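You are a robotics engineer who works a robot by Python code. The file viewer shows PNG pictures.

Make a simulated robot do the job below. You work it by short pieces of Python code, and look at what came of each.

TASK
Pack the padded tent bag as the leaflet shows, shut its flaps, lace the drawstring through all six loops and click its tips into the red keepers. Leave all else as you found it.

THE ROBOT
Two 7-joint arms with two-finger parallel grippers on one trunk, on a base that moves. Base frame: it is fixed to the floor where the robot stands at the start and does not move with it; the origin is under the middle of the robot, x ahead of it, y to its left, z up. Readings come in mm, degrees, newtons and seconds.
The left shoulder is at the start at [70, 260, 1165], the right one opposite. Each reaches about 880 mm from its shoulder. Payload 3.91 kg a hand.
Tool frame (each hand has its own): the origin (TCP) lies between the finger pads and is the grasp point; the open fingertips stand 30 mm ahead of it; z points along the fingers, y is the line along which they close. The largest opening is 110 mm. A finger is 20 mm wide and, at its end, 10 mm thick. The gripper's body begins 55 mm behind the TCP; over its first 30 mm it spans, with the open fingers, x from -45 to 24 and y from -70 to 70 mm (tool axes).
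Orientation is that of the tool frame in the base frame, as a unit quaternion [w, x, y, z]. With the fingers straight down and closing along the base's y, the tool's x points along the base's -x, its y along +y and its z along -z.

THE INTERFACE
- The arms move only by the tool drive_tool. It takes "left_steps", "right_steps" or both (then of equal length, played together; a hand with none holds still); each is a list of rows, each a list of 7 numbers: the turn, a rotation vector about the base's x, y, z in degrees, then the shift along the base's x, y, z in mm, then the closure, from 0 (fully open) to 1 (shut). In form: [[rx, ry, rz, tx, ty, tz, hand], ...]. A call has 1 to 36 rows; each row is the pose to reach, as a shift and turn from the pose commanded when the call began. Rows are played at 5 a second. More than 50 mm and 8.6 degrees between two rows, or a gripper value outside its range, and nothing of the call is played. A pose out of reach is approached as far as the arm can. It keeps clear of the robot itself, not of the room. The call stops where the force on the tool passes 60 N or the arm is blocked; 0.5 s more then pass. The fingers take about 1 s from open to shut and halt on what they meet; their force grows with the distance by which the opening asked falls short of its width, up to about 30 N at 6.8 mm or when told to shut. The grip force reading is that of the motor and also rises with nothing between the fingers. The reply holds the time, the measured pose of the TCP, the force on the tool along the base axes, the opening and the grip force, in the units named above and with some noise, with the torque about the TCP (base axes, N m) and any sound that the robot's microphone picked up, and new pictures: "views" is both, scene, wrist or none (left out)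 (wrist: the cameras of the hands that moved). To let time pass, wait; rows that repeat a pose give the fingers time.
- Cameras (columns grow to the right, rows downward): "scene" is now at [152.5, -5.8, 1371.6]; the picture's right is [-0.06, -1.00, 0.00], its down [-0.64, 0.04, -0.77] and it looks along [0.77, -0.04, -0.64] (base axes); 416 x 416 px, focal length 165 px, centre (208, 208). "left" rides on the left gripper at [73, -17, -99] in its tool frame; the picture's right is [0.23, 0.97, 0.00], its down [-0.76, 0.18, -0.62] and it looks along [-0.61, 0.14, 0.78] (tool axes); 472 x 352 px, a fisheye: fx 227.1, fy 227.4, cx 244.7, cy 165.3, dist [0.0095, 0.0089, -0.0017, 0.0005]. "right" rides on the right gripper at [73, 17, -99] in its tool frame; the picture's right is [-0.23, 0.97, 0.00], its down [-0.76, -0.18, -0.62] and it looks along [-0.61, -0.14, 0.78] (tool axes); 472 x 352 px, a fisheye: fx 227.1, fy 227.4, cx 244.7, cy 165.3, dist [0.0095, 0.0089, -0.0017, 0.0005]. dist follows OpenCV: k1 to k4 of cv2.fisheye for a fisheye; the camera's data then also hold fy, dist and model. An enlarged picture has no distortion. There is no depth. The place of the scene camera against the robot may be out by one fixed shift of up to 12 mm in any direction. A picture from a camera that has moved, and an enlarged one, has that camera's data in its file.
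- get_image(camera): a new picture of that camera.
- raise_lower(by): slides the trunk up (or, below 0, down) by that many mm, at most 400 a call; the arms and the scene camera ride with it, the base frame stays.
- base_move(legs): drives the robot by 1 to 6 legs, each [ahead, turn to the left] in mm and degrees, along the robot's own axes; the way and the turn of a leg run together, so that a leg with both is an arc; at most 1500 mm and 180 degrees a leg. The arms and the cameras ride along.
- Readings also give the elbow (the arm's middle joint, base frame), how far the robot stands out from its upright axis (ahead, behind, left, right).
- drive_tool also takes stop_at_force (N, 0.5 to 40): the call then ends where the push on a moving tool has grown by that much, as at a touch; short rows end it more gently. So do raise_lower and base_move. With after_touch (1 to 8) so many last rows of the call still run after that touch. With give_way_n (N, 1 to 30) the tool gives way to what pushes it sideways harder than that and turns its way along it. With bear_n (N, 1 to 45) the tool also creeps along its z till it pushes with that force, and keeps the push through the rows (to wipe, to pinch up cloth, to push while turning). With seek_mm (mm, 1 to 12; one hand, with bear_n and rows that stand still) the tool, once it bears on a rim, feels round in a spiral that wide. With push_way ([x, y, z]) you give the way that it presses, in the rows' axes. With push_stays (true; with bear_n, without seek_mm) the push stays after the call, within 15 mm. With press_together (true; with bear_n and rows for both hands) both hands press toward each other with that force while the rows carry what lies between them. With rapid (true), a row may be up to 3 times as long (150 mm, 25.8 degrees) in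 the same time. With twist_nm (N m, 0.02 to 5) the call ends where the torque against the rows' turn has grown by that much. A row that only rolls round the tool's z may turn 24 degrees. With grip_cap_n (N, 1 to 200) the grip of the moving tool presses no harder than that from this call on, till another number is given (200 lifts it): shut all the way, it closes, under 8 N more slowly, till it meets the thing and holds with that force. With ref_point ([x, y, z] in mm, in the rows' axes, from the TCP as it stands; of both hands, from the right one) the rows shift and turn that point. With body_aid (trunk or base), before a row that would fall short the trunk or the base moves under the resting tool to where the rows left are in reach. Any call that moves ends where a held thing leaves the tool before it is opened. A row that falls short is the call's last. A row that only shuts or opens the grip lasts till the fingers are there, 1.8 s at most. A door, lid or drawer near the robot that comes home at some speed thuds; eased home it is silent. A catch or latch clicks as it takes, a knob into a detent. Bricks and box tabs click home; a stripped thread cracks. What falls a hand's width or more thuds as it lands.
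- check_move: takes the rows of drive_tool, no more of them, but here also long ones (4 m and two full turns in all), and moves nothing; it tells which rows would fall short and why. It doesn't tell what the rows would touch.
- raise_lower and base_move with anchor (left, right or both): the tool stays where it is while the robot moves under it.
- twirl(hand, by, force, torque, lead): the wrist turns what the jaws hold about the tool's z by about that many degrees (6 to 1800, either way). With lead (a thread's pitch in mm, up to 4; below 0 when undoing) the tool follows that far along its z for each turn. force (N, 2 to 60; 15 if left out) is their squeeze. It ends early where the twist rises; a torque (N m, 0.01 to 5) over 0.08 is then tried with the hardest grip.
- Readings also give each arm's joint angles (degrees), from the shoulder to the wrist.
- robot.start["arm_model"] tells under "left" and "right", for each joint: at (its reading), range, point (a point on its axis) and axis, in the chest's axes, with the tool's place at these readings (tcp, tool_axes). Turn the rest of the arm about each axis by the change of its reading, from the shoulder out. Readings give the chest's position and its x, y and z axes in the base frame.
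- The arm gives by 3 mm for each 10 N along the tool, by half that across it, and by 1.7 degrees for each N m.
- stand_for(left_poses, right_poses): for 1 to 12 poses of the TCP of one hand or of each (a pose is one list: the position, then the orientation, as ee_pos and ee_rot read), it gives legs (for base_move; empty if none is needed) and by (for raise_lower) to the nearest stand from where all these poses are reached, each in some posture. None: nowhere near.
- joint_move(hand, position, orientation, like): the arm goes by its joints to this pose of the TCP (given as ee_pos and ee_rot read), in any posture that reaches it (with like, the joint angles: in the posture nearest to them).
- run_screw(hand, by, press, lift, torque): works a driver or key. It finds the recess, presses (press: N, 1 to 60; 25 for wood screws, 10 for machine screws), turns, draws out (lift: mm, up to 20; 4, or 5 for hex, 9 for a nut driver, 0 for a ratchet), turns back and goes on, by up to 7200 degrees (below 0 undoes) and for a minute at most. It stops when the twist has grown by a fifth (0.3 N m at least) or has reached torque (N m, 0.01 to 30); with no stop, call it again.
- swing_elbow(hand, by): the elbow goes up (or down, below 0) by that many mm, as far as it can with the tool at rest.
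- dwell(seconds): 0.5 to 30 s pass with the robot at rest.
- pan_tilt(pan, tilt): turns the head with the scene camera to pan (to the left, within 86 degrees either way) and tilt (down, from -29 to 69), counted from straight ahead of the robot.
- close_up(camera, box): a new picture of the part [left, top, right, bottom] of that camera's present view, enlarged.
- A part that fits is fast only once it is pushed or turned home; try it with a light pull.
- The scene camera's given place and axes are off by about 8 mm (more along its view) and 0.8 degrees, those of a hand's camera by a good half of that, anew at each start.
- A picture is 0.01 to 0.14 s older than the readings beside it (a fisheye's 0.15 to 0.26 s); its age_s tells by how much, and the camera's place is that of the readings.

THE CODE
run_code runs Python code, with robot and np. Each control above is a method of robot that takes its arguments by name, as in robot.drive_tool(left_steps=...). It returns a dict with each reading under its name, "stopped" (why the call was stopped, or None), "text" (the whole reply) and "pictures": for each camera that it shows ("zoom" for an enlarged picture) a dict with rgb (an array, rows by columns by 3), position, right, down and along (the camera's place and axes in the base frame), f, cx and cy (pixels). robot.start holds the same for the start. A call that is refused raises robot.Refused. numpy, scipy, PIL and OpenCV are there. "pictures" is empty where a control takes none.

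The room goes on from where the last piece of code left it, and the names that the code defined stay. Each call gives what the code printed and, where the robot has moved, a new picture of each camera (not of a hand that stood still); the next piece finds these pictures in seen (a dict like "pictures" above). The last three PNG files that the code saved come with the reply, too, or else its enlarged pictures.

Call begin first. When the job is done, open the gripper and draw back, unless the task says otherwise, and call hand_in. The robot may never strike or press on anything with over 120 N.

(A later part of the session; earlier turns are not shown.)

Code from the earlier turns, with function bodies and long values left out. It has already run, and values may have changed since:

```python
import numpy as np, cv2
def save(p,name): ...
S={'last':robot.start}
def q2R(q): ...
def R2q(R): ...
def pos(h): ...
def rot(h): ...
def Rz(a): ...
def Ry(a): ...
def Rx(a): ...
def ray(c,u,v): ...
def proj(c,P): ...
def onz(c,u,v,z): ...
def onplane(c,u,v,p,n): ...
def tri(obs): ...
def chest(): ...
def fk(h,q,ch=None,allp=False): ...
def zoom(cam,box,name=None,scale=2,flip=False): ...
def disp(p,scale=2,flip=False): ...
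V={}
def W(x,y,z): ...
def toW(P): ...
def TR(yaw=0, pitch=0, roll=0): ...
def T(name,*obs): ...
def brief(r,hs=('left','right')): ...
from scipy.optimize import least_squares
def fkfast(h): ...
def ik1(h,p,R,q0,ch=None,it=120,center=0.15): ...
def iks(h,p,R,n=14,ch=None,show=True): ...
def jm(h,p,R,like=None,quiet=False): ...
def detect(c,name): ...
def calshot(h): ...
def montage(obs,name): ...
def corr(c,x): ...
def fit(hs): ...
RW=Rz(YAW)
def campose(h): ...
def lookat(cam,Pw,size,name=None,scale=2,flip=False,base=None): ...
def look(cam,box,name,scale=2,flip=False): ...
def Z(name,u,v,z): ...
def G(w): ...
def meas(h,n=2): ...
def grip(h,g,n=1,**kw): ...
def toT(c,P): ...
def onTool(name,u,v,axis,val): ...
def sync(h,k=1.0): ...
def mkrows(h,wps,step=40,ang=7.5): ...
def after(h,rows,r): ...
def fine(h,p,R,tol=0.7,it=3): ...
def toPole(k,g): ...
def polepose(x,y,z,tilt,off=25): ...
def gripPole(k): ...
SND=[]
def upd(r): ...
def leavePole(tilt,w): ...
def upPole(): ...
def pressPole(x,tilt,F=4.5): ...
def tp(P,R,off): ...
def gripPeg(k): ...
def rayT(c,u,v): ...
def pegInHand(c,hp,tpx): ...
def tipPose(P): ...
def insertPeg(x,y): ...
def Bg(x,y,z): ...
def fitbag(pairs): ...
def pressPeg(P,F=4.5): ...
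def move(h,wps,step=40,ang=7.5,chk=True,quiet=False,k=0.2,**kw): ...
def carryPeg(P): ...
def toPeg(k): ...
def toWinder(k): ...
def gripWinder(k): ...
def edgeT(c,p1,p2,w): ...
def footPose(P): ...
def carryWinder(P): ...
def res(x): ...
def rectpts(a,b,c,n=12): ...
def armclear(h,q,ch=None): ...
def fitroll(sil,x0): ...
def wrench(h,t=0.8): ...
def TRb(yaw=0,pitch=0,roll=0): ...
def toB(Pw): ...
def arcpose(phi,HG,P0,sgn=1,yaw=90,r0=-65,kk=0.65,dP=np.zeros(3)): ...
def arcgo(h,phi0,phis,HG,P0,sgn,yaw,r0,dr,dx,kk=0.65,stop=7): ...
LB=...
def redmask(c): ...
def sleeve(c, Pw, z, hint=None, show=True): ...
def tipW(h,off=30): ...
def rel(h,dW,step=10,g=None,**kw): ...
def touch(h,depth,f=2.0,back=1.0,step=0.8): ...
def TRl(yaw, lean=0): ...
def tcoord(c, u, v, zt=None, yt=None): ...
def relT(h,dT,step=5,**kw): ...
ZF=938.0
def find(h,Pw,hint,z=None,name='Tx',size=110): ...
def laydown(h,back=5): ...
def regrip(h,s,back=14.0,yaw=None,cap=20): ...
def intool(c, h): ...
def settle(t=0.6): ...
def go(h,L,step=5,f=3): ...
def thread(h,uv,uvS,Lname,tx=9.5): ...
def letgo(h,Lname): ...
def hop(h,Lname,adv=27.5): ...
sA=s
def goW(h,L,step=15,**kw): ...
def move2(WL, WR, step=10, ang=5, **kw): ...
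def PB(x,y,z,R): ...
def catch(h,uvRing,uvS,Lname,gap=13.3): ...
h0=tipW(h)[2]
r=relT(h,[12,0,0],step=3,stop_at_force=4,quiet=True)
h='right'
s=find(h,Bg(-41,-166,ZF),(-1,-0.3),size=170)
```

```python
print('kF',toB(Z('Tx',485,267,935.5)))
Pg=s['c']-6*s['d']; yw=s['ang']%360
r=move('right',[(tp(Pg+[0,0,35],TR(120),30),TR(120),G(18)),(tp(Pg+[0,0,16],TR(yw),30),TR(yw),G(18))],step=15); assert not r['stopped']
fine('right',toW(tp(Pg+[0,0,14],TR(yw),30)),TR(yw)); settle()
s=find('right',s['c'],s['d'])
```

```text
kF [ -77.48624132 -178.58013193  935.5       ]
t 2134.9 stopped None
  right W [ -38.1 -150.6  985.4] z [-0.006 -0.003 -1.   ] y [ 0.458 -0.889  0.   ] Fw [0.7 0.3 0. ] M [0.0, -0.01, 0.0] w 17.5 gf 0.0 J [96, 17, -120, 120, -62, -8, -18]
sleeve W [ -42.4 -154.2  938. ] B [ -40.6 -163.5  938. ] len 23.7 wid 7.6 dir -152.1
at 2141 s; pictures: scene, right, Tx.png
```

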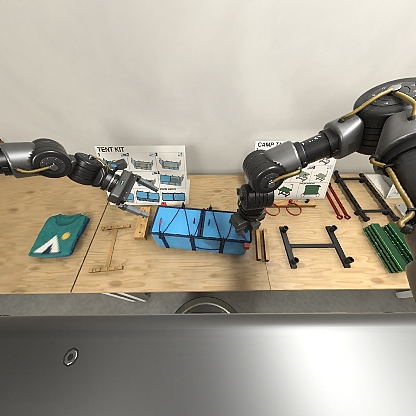

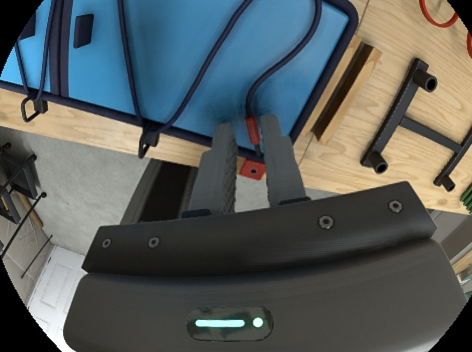

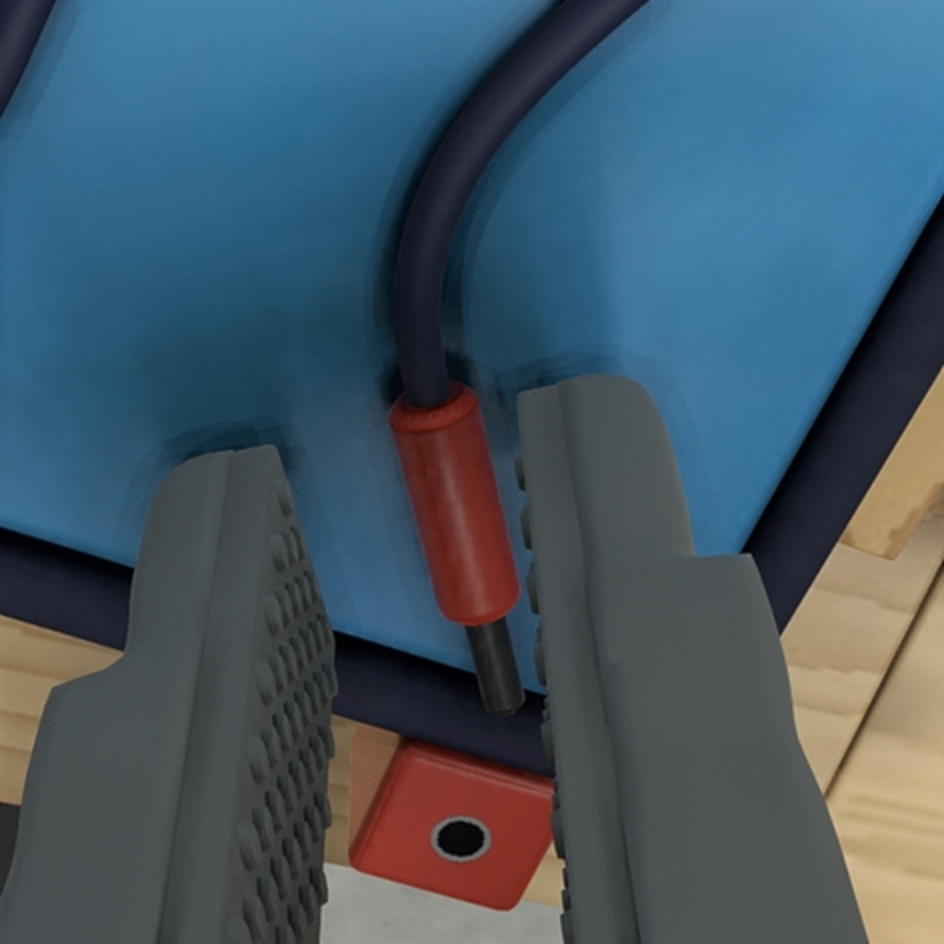

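```python
c=regrip('right',s,back=6.0,yaw=s['ang']%360,cap=200)
def go2(h,L,step=8,f=4):
    r=move(h,[(tp(Bg(x,y,z),TRb(a),30),TRb(a),None) for x,y,z,a in L],step=step,ang=5,stop_at_force=f); assert not r['stopped']; return r
go2('right',[(-30,-195,975,220),(10,-255,1010,245)])
for L in [(25,-300,1060,258),(28,-345,1100,258),(28,-380,1140,258)]:
    go2('right',[L]); print(wrench('right',0.5))
r=move('left',[(W(110,170,1070),TRb(90,-10,-45),None)]); assert not r['stopped']
settle(); lookat('left',Bg(70,0,900),220,'Tw')
```

```text
t 2149.2 stopped stopped in row 10 (right hand): the force on the tool changed by as much as was asked; the commanded pose now lies on the row's line, as far along as the tool got
  right W [ -37.6 -151.8  963.7] z [ 0.002  0.    -1.   ] y [ 0.466 -0.885  0.001] Fw [ 0.1 -0.4 -0.5] M [0.01, -0.03, -0.03] w 19.8 gf 0.0 J [93, 17, -121, 118, -61, -11, -20]
touch stopped in row 10 (right hand): the force on the tool changed by as much as was asked; the commanded pose now lies on the row's line, as far along as the tool got tip z 933.7 F [-0.5 -0.5  1.4]
  backed: tip [ -36.7 -150.3  934.9] F [ 0.7 -0.7 -0.6]
t 2152.1 stopped None
  right W [ -36.6 -150.1  964.8] z [ 0.002  0.    -1.   ] y [ 0.466 -0.885  0.001] Fw [0.2 0.1 1. ] M [-0.05, 0.02, -0.01] w 7.0 gf 30.1 J [93, 17, -121, 118, -61, -10, -20]
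t 2159.1 stopped None
  right W [  -2.8 -249.5 1040. ] z [ 0.002  0.001 -1.   ] y [ 0.856 -0.517  0.001] Fw [ 0.6  1.4 -1.3] M [-0.01, 0.0, 0.01] w 7.0 gf 30.0 J [106, 33, -123, 121, -62, -1, -64]
t 2162.8 stopped None
  right W [   8.1 -296.  1089. ] z [-0.001 -0.003 -1.   ] y [ 0.951 -0.31   0.   ] Fw [ 0.3  0.6 -1. ] M [0.03, 0.0, -0.05] w 7.0 gf 30.0 J [113, 40, -123, 121, -66, 6, -84]
(array([ 0.3, -1.5, -0.5]), array([ 0.01, -0.  , -0.02]))
t 2166.4 stopped None
  right W [   8.6 -340.6 1130.8] z [-0.001 -0.003 -1.   ] y [ 0.951 -0.31   0.   ] Fw [0.7 0.4 0.1] M [0.0, 0.0, 0.0] w 7.0 gf 30.1 J [121, 46, -124, 120, -70, 12, -91]
(array([-1.1, -0.4, -0.1]), array([ 0.  ,  0.  , -0.03]))
t 2169.8 stopped None
  right W [   4.7 -375.  1170.3] z [ 0.001  0.003 -1.   ] y [ 0.953 -0.302 -0.   ] Fw [ 0.2  2.  -1.5] M [0.05, 0.02, 0.01] w 7.0 gf 30.3 J [128, 50, -126, 119, -74, 18, -98]
(array([ 0.8,  0.3, -0.5]), array([0.  , 0.  , 0.02]))
t 2171.7 stopped None
  left W [ 109.5  167.  1070.8] z [-0.246 -0.675 -0.695] y [-0.967  0.222  0.127] Fw [-0.2  0.7 -0.4] M [0.01, 0.01, -0.02] w 105.6 gf 0.1 J [95, 35, -117, 81, -38, 47, -129]
at 2173 s; pictures: scene, right, left, Tk.png, Tw.png
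```

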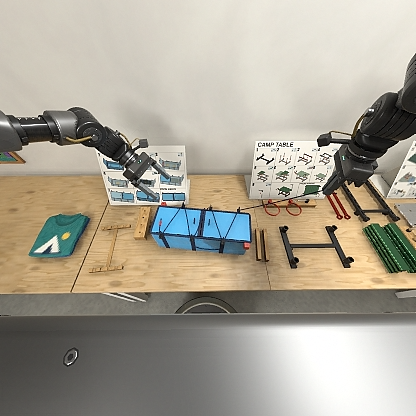

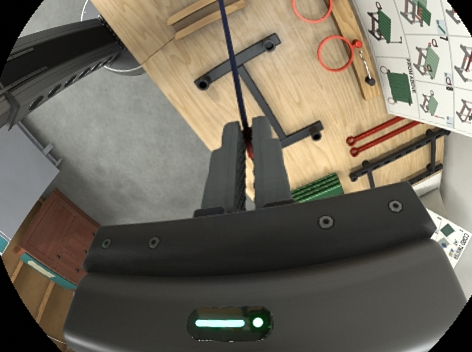

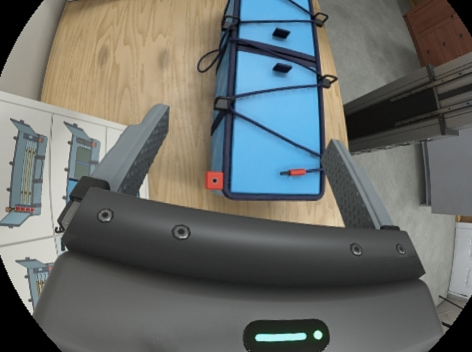

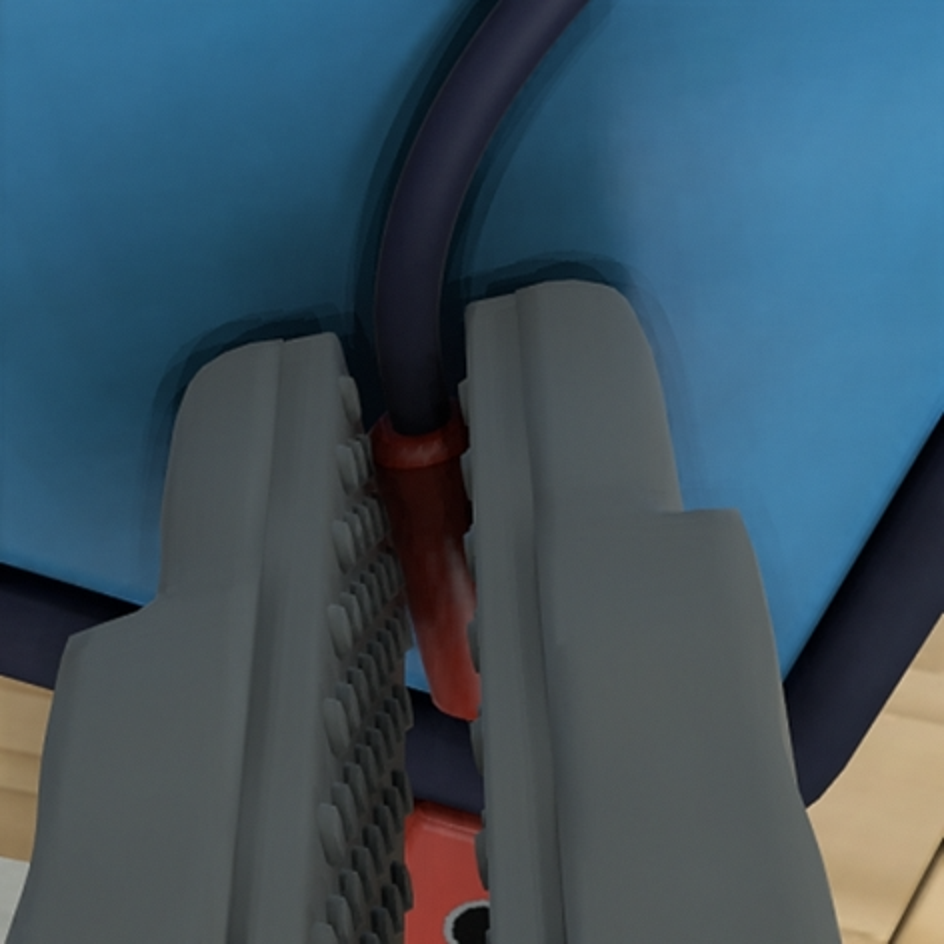

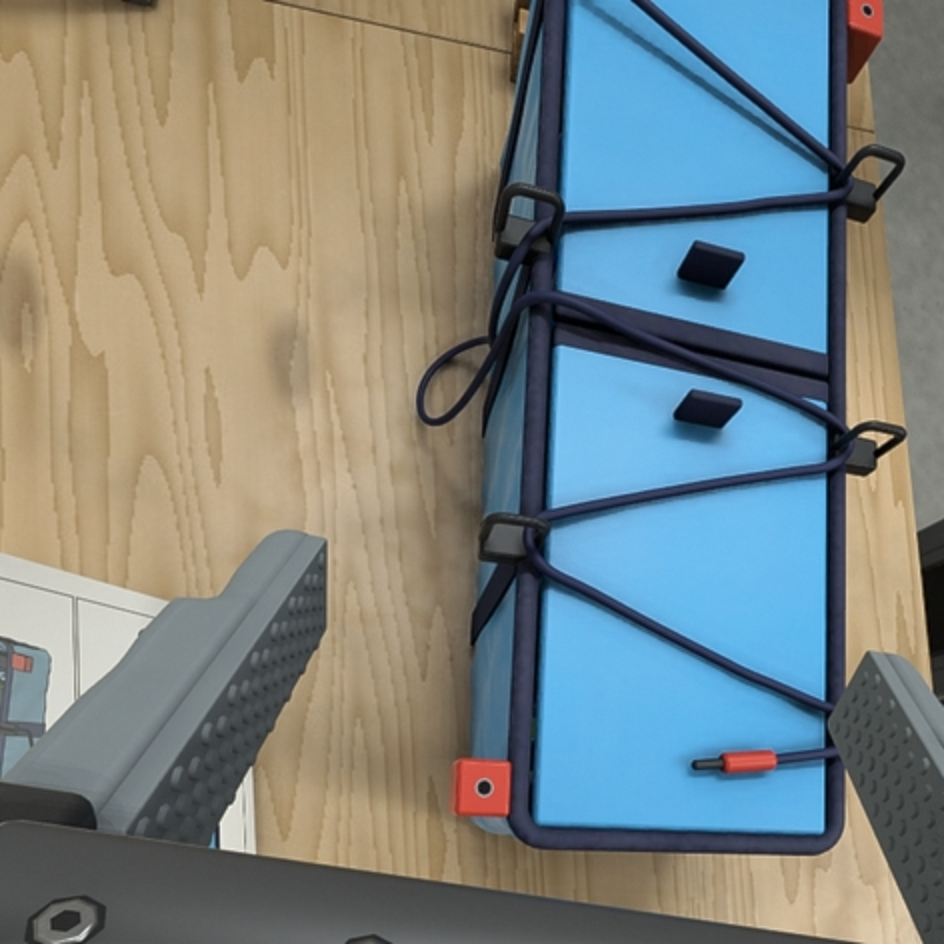

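```python
go2('right',[(28,-416,1175,258)]); print(wrench('right',0.5))
RI=TRb(270,0,90)
def pinpose(P,R,off=(-29,0,26)): return W(*P)-R.apply(np.array(off,float))
print(np.round(RW.inv().apply(RI.apply([-1,0,0])),2))
r=move('right',[(pinpose(Bg(-5,-350,1080),TRb(268,0,35)),TRb(268,0,35),None),(pinpose(Bg(-50,-270,1000),TRb(270,0,70)),TRb(270,0,70),None),(pinpose(Bg(-78,-215,965),RI),RI,None)],step=12); assert not r['stopped']
r=move('right',[(pinpose(Bg(-78.5,-179,950),RI),RI,None)],step=6,stop_at_force=4); assert not r['stopped']
print(armclear('right',r['right_joint angles']))
for lab,P,R in [('front',(-190,-130,1000),TRb(135,45,-20)),('along',(-95,-70,1000),TRb(90,0,-50))]:
    print(lab); iks('left',W(*P),R,n=6)
look('scene',[150,160,330,310],'sc')
```

```text
t 2175.1 stopped None
  right W [  -0.4 -411.2 1205. ] z [-0.     0.004 -1.   ] y [ 0.953 -0.302 -0.002] Fw [-0.2  1.2 -1.8] M [0.03, 0.0, -0.02] w 7.0 gf 29.8 J [136, 53, -131, 116, -77, 22, -106]
(array([ 0.8,  1.1, -1.8]), array([ 0.02, -0.  ,  0.01]))
[-0. -0. -1.]
t 2181.9 stopped None
  right W [ -87.4 -227.9  994.5] z [ 0.098  0.995 -0.003] y [ 0.995 -0.098 -0.001] Fw [ 0.1  0.3 -0.3] M [-0.01, 0.0, 0.0] w 7.0 gf 30.2 J [58, 62, -123, 107, 27, 43, -131]
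t 2184.3 stopped None
  right W [ -84.4 -191.7  980.6] z [ 0.098  0.995 -0.003] y [ 0.995 -0.098 -0.001] Fw [-0.  -0.2  0.3] M [-0.01, 0.01, -0.01] w 7.0 gf 30.3 J [56, 57, -121, 106, 28, 38, -132]
{'leafL': 487, 'leafR': 334, 'bag': 92}
front
along
    [  57   23  -82  118  -46  -18 -114] margin 26 elbowW [ -77.  367. 1141.]
at 2184 s; pictures: scene, right, sc.png
```

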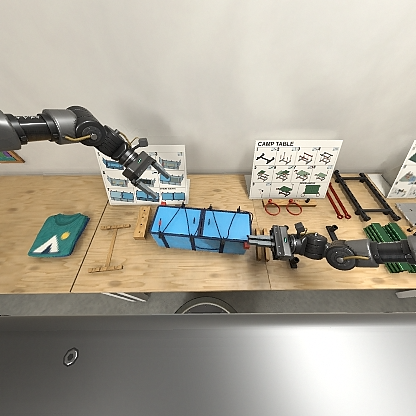

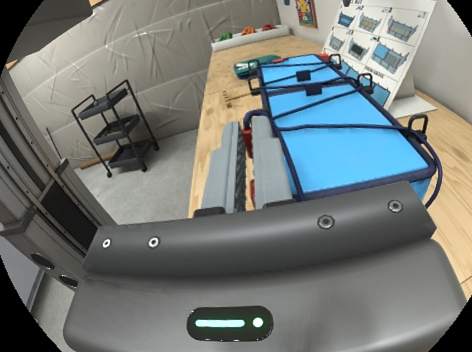

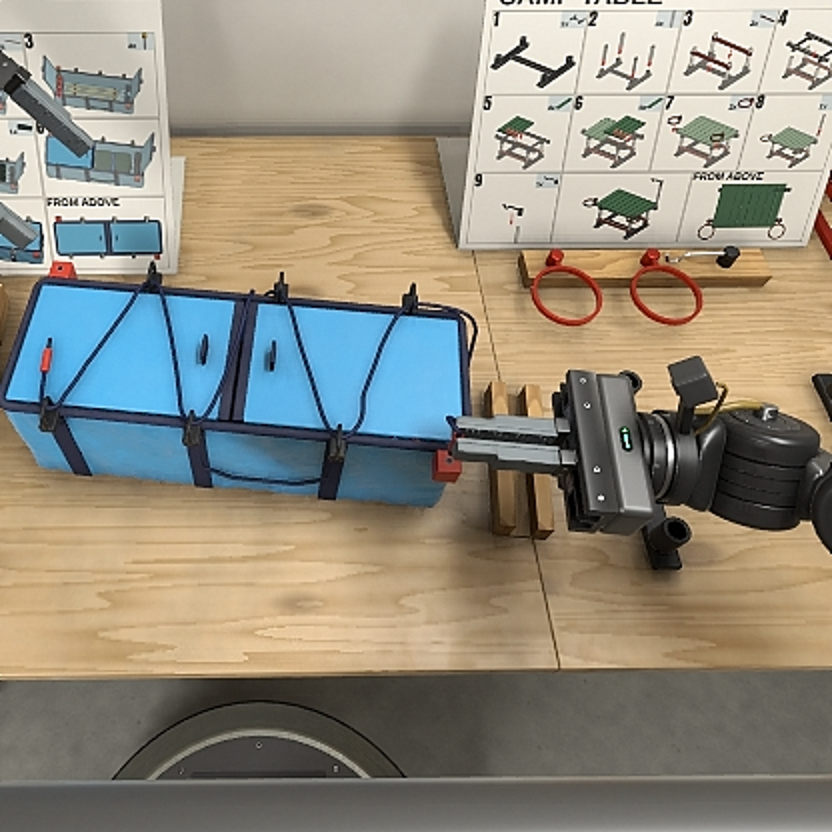

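```python
Rv=TRb(90,0,-55)
r=move('left',[(W(0,80,1070),TRb(90,0,-50),None),(W(*Bg(-85,-20,1000)),Rv,G(105))],step=25); assert not r['stopped']
settle(0.8); PK=Bg(*LB['kF'],935.5)
c=lookat('left',PK+[0,0,18],60,'Ka')
sc=robot.get_image(camera='scene')['pictures']['scene']; u,v=proj(sc,W(*PK)); print(u,v)
look('scene',[u-20,v-24,u+20,v+16],'Ks')
```

```text
t 2187.2 stopped None
  left W [-72.7  -7.1 999.7] z [-0.082 -0.815 -0.573] y [-0.995  0.1    0.001] Fw [0.3 0.2 0.2] M [0.05, 0.01, 0.01] w 105.6 gf 0.0 J [74, 33, -110, 119, -17, -6, -118]
250.2096550424184 247.54118153701677
at 2188 s; pictures: scene, left, Ka.png, Ks.png
```

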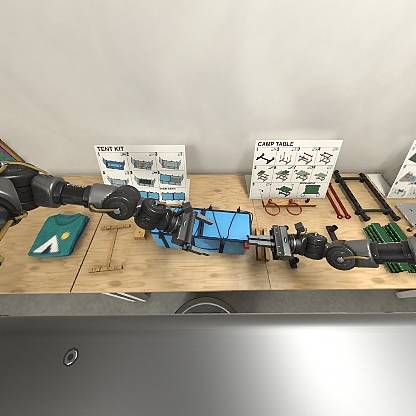

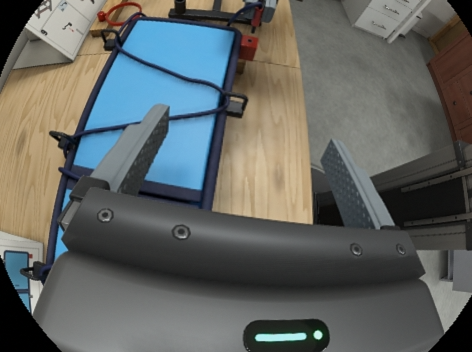

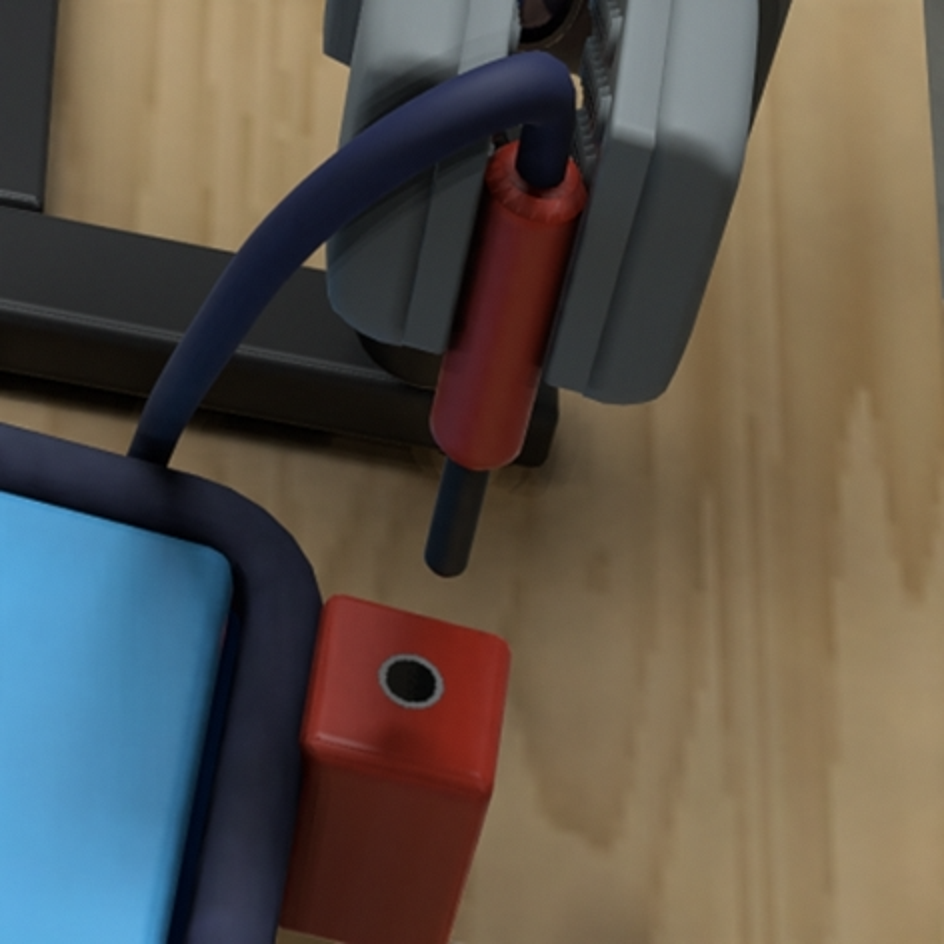

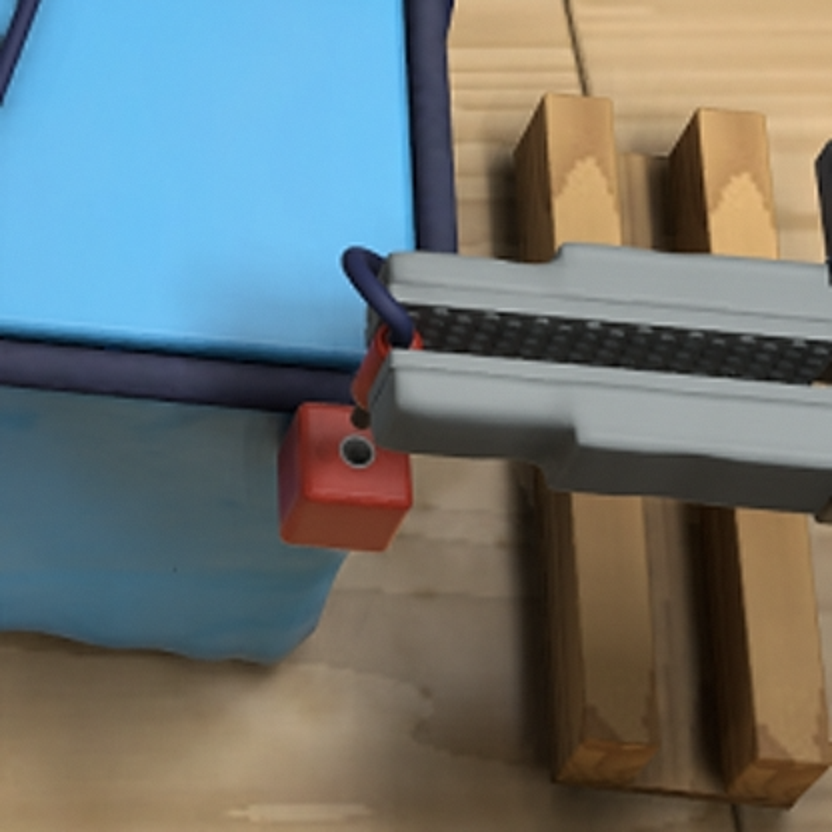

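```python
def reltri(P0,views,holes,pts):
    # position relative to the hole P0 (work frame), each view shifted so that the hole fits
    def res(P):
        out=[]
        for n,hh,p in zip(views,holes,pts):
            c=V[n]; d=np.array(proj(c,W(*P)))-np.array(proj(c,W(*P0)))-(np.array(p)-np.array(hh))
            out+=list(d*np.linalg.norm(W(*P0)-np.array(c['position']))/c['f'])
        return out
    s_=least_squares(res,np.array(P0)+[0,0,10.]); return s_.x-np.array(P0),np.round(s_.fun,1)
H=[(411,681),(358,451)]
pe,e1=reltri(PK,['Ka','Ks'],H,[(445,558),(361,418)]); sr,e2=reltri(PK,['Ka','Ks'],H,[(537,180),(402,337)])
print('pin end',np.round(pe,1),e1,'sleeve rear',np.round(sr,1),e2,'axis',np.round((sr-pe)/np.linalg.norm(sr-pe),3),np.linalg.norm(sr-pe))
```

```text
pin end [-0.   2.7 15.4] [ 0.   0.   0.  -0.1] sleeve rear [ 0.3  3.  48. ] [-0.4 -0.4 -0.4  0.7] axis [0.009 0.01  1.   ] 32.571470670830195
at 2188 s; pictures: none, as the robot has not moved
```

```python
r=rel('right',[0,-2.7,-10],step=2,stop_at_force=3); assert not r['stopped']
settle(0.8)
def kviews(PK,cam):
    lookat(cam,PK+[0,0,10],50,'Ka')
    sc=robot.get_image(camera='scene')['pictures']['scene']; u,v=proj(sc,W(*PK))
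    look('scene',[u-16,v-18,u+16,v+14],'Ks')
kviews(PK,'left')
```

```text
t 2189.6 stopped None
  right W [ -83.6 -194.1  969.4] z [ 0.095  0.995 -0.002] y [ 0.995 -0.095 -0.   ] Fw [ 0.2 -0.   0. ] M [0.02, 0.0, 0.02] w 7.0 gf 30.2 J [54, 57, -120, 104, 28, 40, -132]
at 2190 s; pictures: scene, right, Ka.png, Ks.png
```

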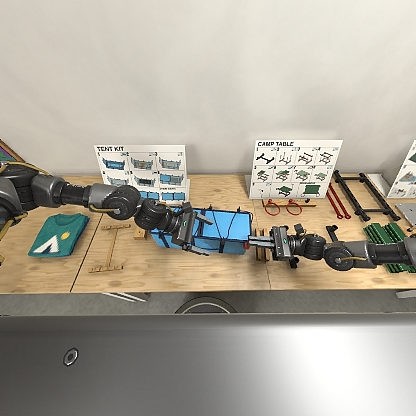

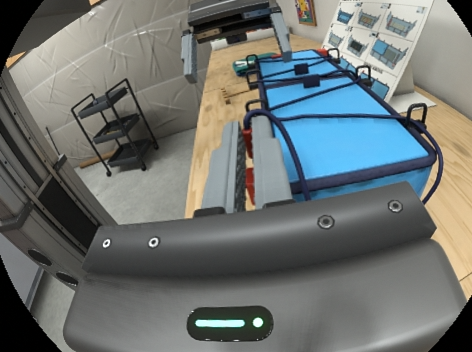

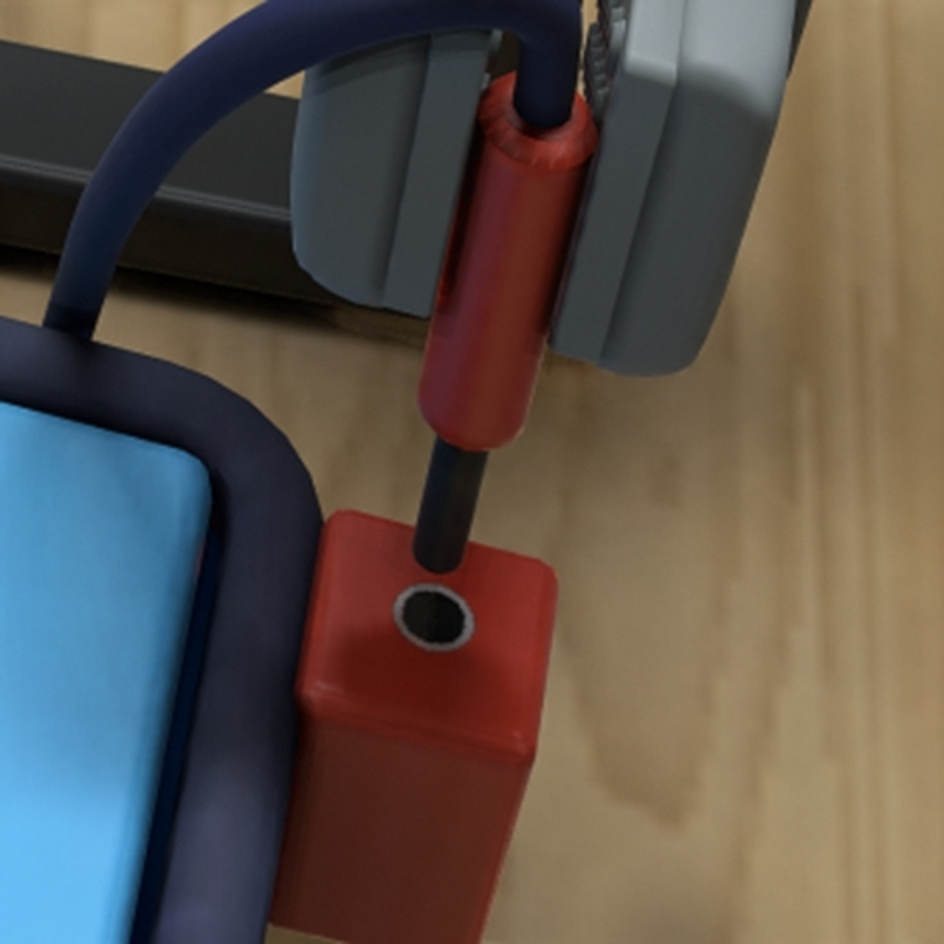

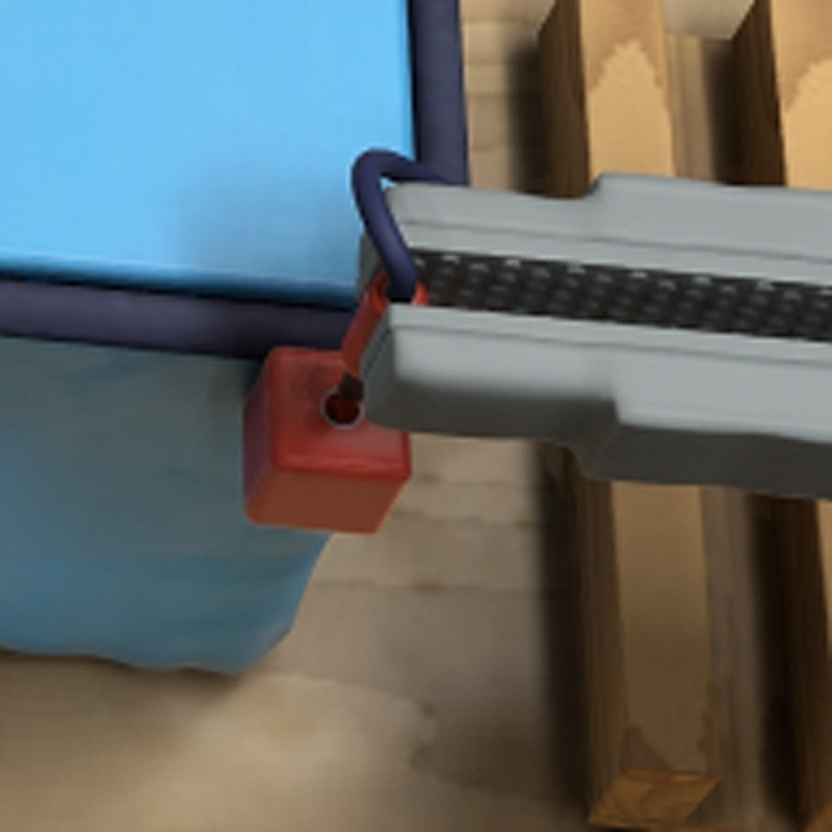

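```python
pe,e1=reltri(PK,['Ka','Ks'],[(434,617),(343,408)],[(438,551),(350,387)]); print(np.round(pe,1),e1)
n0=len(SND)
r=rel('right',[-pe[0],-pe[1],-3],step=1,stop_at_force=4,quiet=True)
z0=toW(pos('right'))[2]
r=rel('right',[0,0,-8],step=0.8,stop_at_force=6); print(wrench('right',0.5),toW(pos('right')),SND[n0:])
kviews(PK,'left')
```

```text
[0.9 0.1 5.7] [ 0.  0.  0. -0.]
t 2193.9 stopped None
  right W [ -85.5 -193.4  959.3] z [0.098 0.995 0.001] y [ 0.995 -0.098 -0.001] Fw [ 0.6 -0.9  3.8] M [0.06, 0.0, -0.02] w 7.0 gf 30.3 J [52, 56, -119, 102, 28, 40, -133]
(array([0.7, 0.3, 3.9]), array([ 0.09, -0.  ,  0.02])) [ -85.50092624 -193.4594991   959.2       ] []
at 2195 s; pictures: scene, right, Ka.png, Ks.png
```

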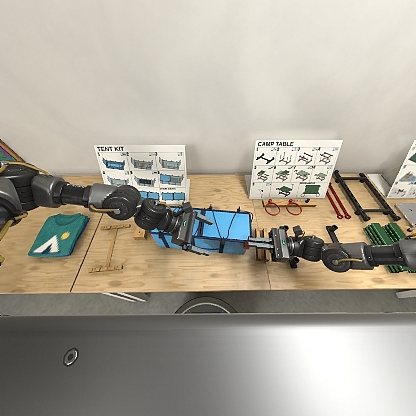

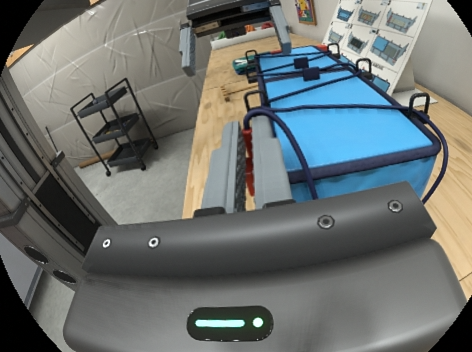

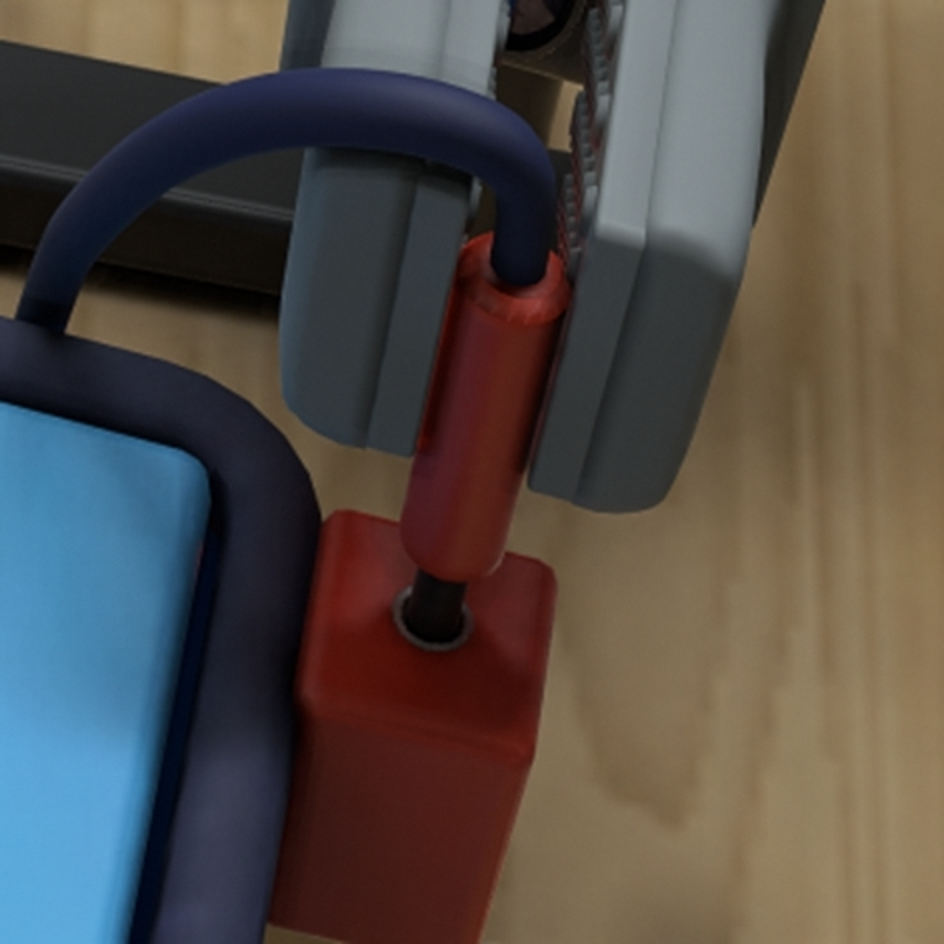

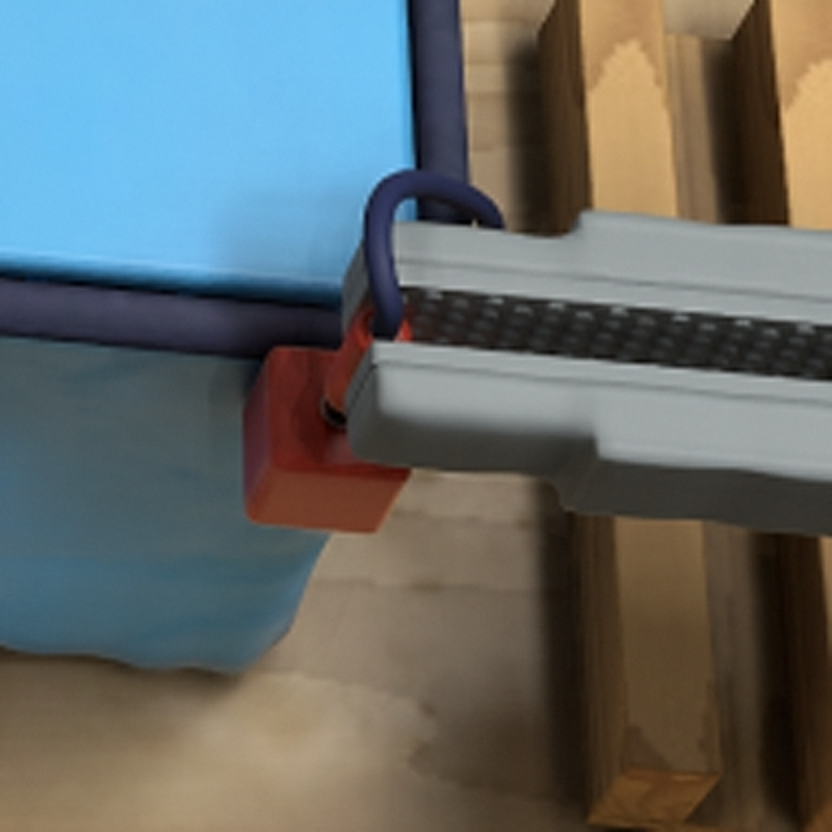

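```python
for i in range(8):
    r=rel('right',[0,0,-1.3],step=0.7,stop_at_force=12,quiet=True); F,M=wrench('right',0.5)
    print(i,r['stopped'] is not None,F,round(toW(pos('right'))[2],1),SND[n0:])
    if len(SND)>n0 or F[2]>20: break
kviews(PK,'left')
```

```text
0 False [ 2.2 -0.8  5.1] 959.3 []
1 False [3.  0.3 6. ] 957.7 []
2 False [ 0.5 -0.5  8.2] 957.7 []
3 False [ 1.5 -0.5  5.6] 954.9 []
  >> 2200.3 heard: snap
t 2200.3 stopped None
  right W [ -84.6 -193.   953.9] z [0.099 0.995 0.002] y [ 0.995 -0.099  0.   ] Fw [0.7 0.2 6.1] M [0.14, 0.0, 0.01] w 7.0 gf 30.3 J [51, 55, -119, 101, 29, 41, -132]
  !! heard: snap
4 False [-0.6 -0.6  6.4] 953.9 [(2200.3, 'heard: snap')]
at 2201 s; pictures: scene, right, Ka.png, Ks.png
```

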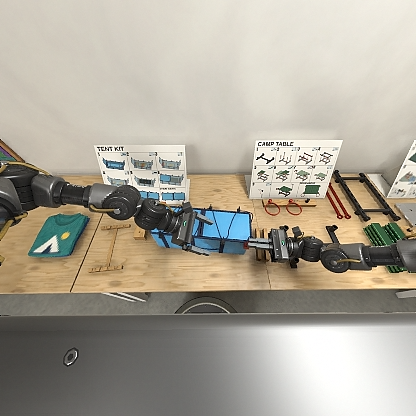

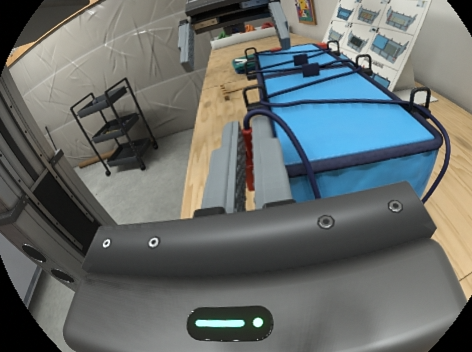

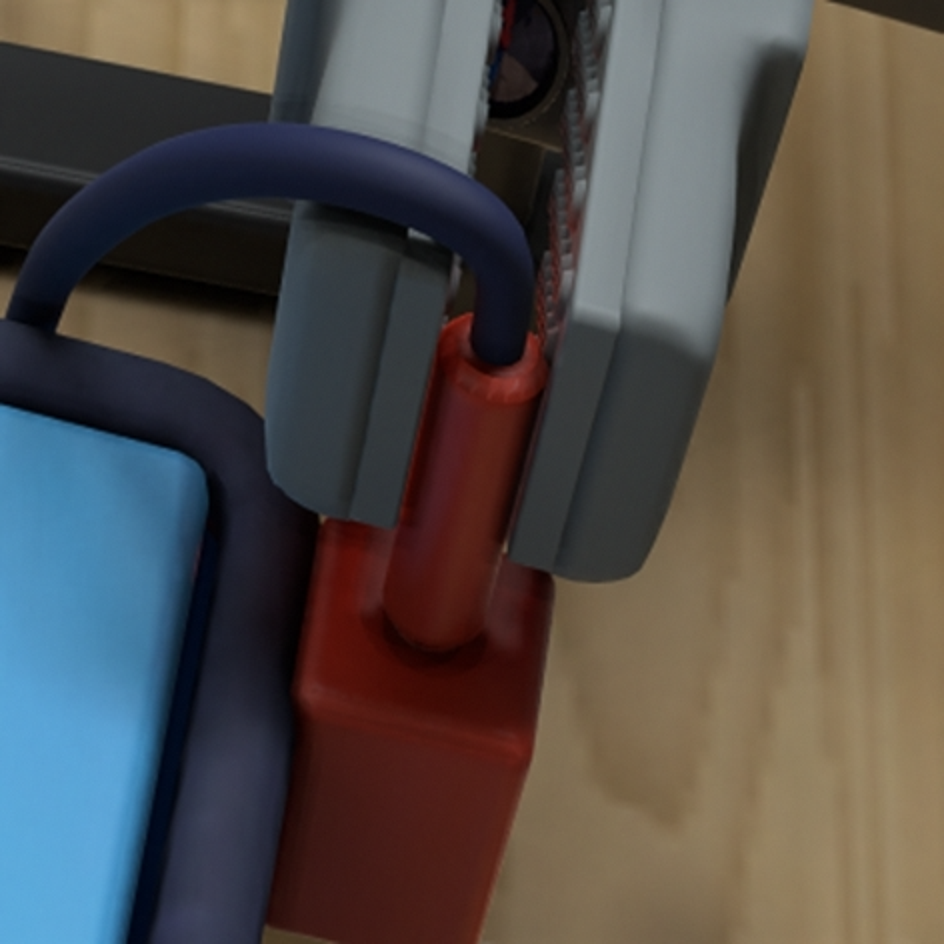

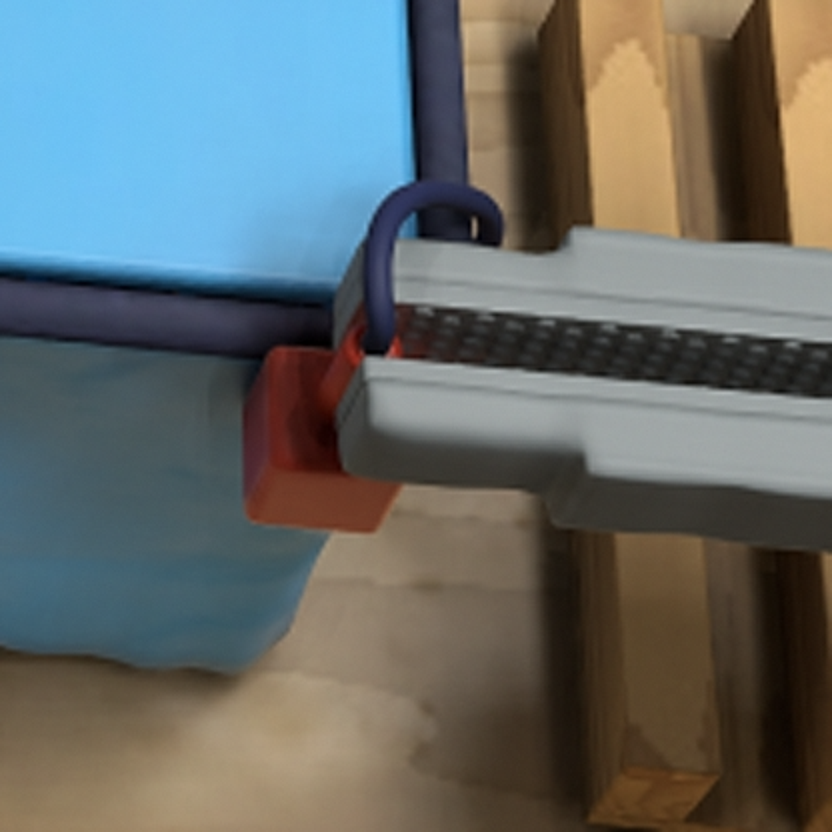

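```python
r=rel('right',[0,0,-1.2],step=0.6,stop_at_force=6,quiet=True); F,M=wrench('right',0.6); print(F,toW(pos('right')))
for i in range(6):
    r=rel('right',[0,0,0.7],step=0.7,quiet=True); F,M=wrench('right',0.6); print(F,round(toW(pos('right'))[2],1))
    if F[2]<-1.8: break
r=rel('right',[0,0,-1.2],step=0.6,stop_at_force=6,quiet=True); print(wrench('right',0.6),SND[n0:])
r=move('right',[(None,None,G(10)),(None,None,G(13)),(None,None,G(14)),(None,None,G(14))],chk=False,k=0)
r=relT('right',[0,0,-25],step=3,stop_at_force=3); r=relT('right',[0,0,-45],step=8)
settle(); kviews(PK,'left'); print(SND[n0:])
```

```text
[ 1.1 -1.1  8.3] [ -85.01963303 -194.33605877  953.6       ]
[1.1 0.  7.7] 953.6
[2.1 0.  4. ] 953.7
[ 0.1 -1.8  0.8] 953.8
[ 2.6 -1.3  1.1] 953.8
[ 2.2  1.5 -2.4] 953.9
(array([ 2.8,  0.3, -0.9]), array([-0.03, -0.05, -0.11])) [(2200.3, 'heard: snap')]
t 2209.7 stopped None
  right W [ -85.2 -194.7  955. ] z [ 0.1    0.995 -0.001] y [ 0.995 -0.1   -0.001] Fw [-0.2  0.4  0.9] M [-0.02, -0.03, 0.01] w 13.7 gf 0.0 J [51, 56, -119, 102, 29, 41, -133]
t 2212.0 stopped None
  right W [ -87.  -220.2  952.9] z [ 0.1    0.995 -0.001] y [ 0.995 -0.1   -0.001] Fw [ 0.6  0.3 -0.3] M [-0.03, 0.03, 0.0] w 13.7 gf 0.1 J [51, 58, -119, 100, 29, 44, -132]
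t 2213.5 stopped None
  right W [ -90.9 -265.   953.8] z [ 0.101  0.995 -0.002] y [ 0.995 -0.101 -0.   ] Fw [-0.3 -0.3  0. ] M [0.01, 0.01, 0.0] w 13.7 gf 0.0 J [50, 62, -118, 97, 30, 51, -130]
[(2200.3, 'heard: snap')]
at 2214 s; pictures: scene, right, Ka.png, Ks.png
```

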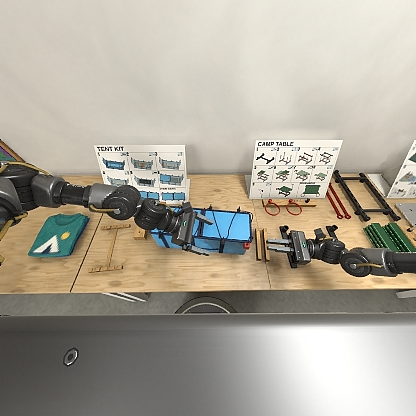

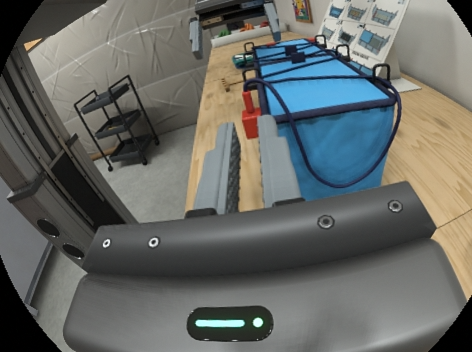

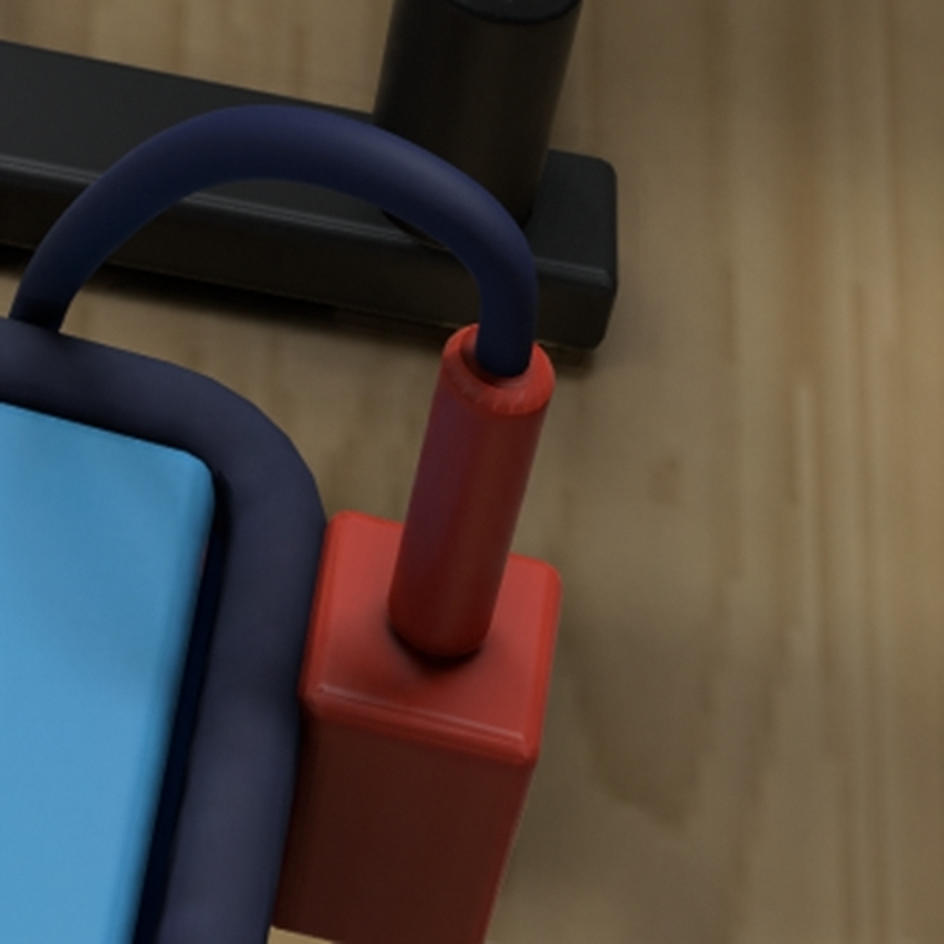

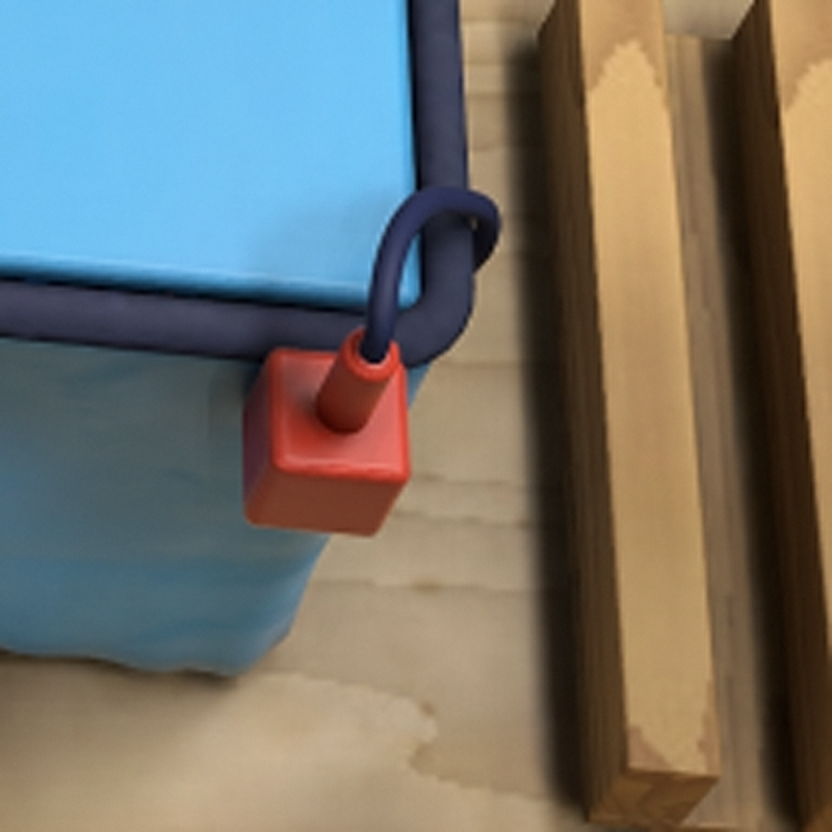

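```python
r=move('left',[(W(-40,60,1060),TRb(90,0,-35),G(60)),(W(5,165,1030),TR(60),G(22))]); assert not r['stopped']
r=move('right',[(W(-85,-290,1040),TRb(270,0,75),G(60)),(W(60,-230,1070),TRb(270,-5,50),G(105)),(W(115,-170,1060),TRb(270,-10,45),G(105))]); assert not r['stopped']
Pg=sA['c']-6*sA['d']
q0=S['last']['left_joint angles']
for yw in (15,20,25,30):
    qq,e,m,el=ik1('left',tp(Pg,TR(yw),30),TR(yw),q0); print(yw,np.round(qq),round(e,1),round(m))
r=move('left',[(tp(Pg+[0,0,16],TR(24),30),TR(24),G(22))],step=15); assert not r['stopped']
fine('left',toW(tp(Pg+[0,0,14],TR(24),30)),TR(24)); settle()
s=find('left',sA['c'],sA['d'])
lookat('right',Bg(70,0,900),200,'Tw')
```

```text
t 2216.4 stopped None
  left W [   4.8  165.  1030.1] z [-0.002 -0.001 -1.   ] y [-0.864  0.504  0.001] Fw [-0.3 -0.6  0. ] M [0.0, 0.03, 0.03] w 65.0 gf 0.0 J [104, 21, -123, 116, -60, 1, -120]
t 2219.5 stopped None
  right W [ 114.1 -168.6 1060.9] z [-0.1    0.712 -0.695] y [ 0.993  0.023 -0.12 ] Fw [ 0.4 -1.   0.5] M [-0.04, 0.03, 0.01] w 104.5 gf 0.0 J [92, 38, -114, 88, -32, 34, -116]
15 [  95.   23. -121.  110.  -61.   -6. -171.] 0.0 1
20 [  94.   23. -120.  110.  -62.   -6. -166.] 0.0 6
25 [  93.   24. -119.  110.  -63.   -6. -161.] 0.0 11
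30 [  93.   24. -118.  110.  -63.   -6. -156.] 0.0 16
t 2220.9 stopped None
  left W [  9.5 173.2 982.5] z [-0.003  0.004 -1.   ] y [-0.404  0.915  0.004] Fw [-0.1 -0.2  0.8] M [0.01, -0.03, 0.02] w 22.5 gf 0.1 J [101, 20, -128, 112, -54, -3, -159]
sleeve W [  8.8 170.1 938. ] B [-22.7 164.3 938. ] len 23.6 wid 8.0 dir -0.6
at 2227 s; pictures: scene, right, left, Tx.png, Tw.png
```

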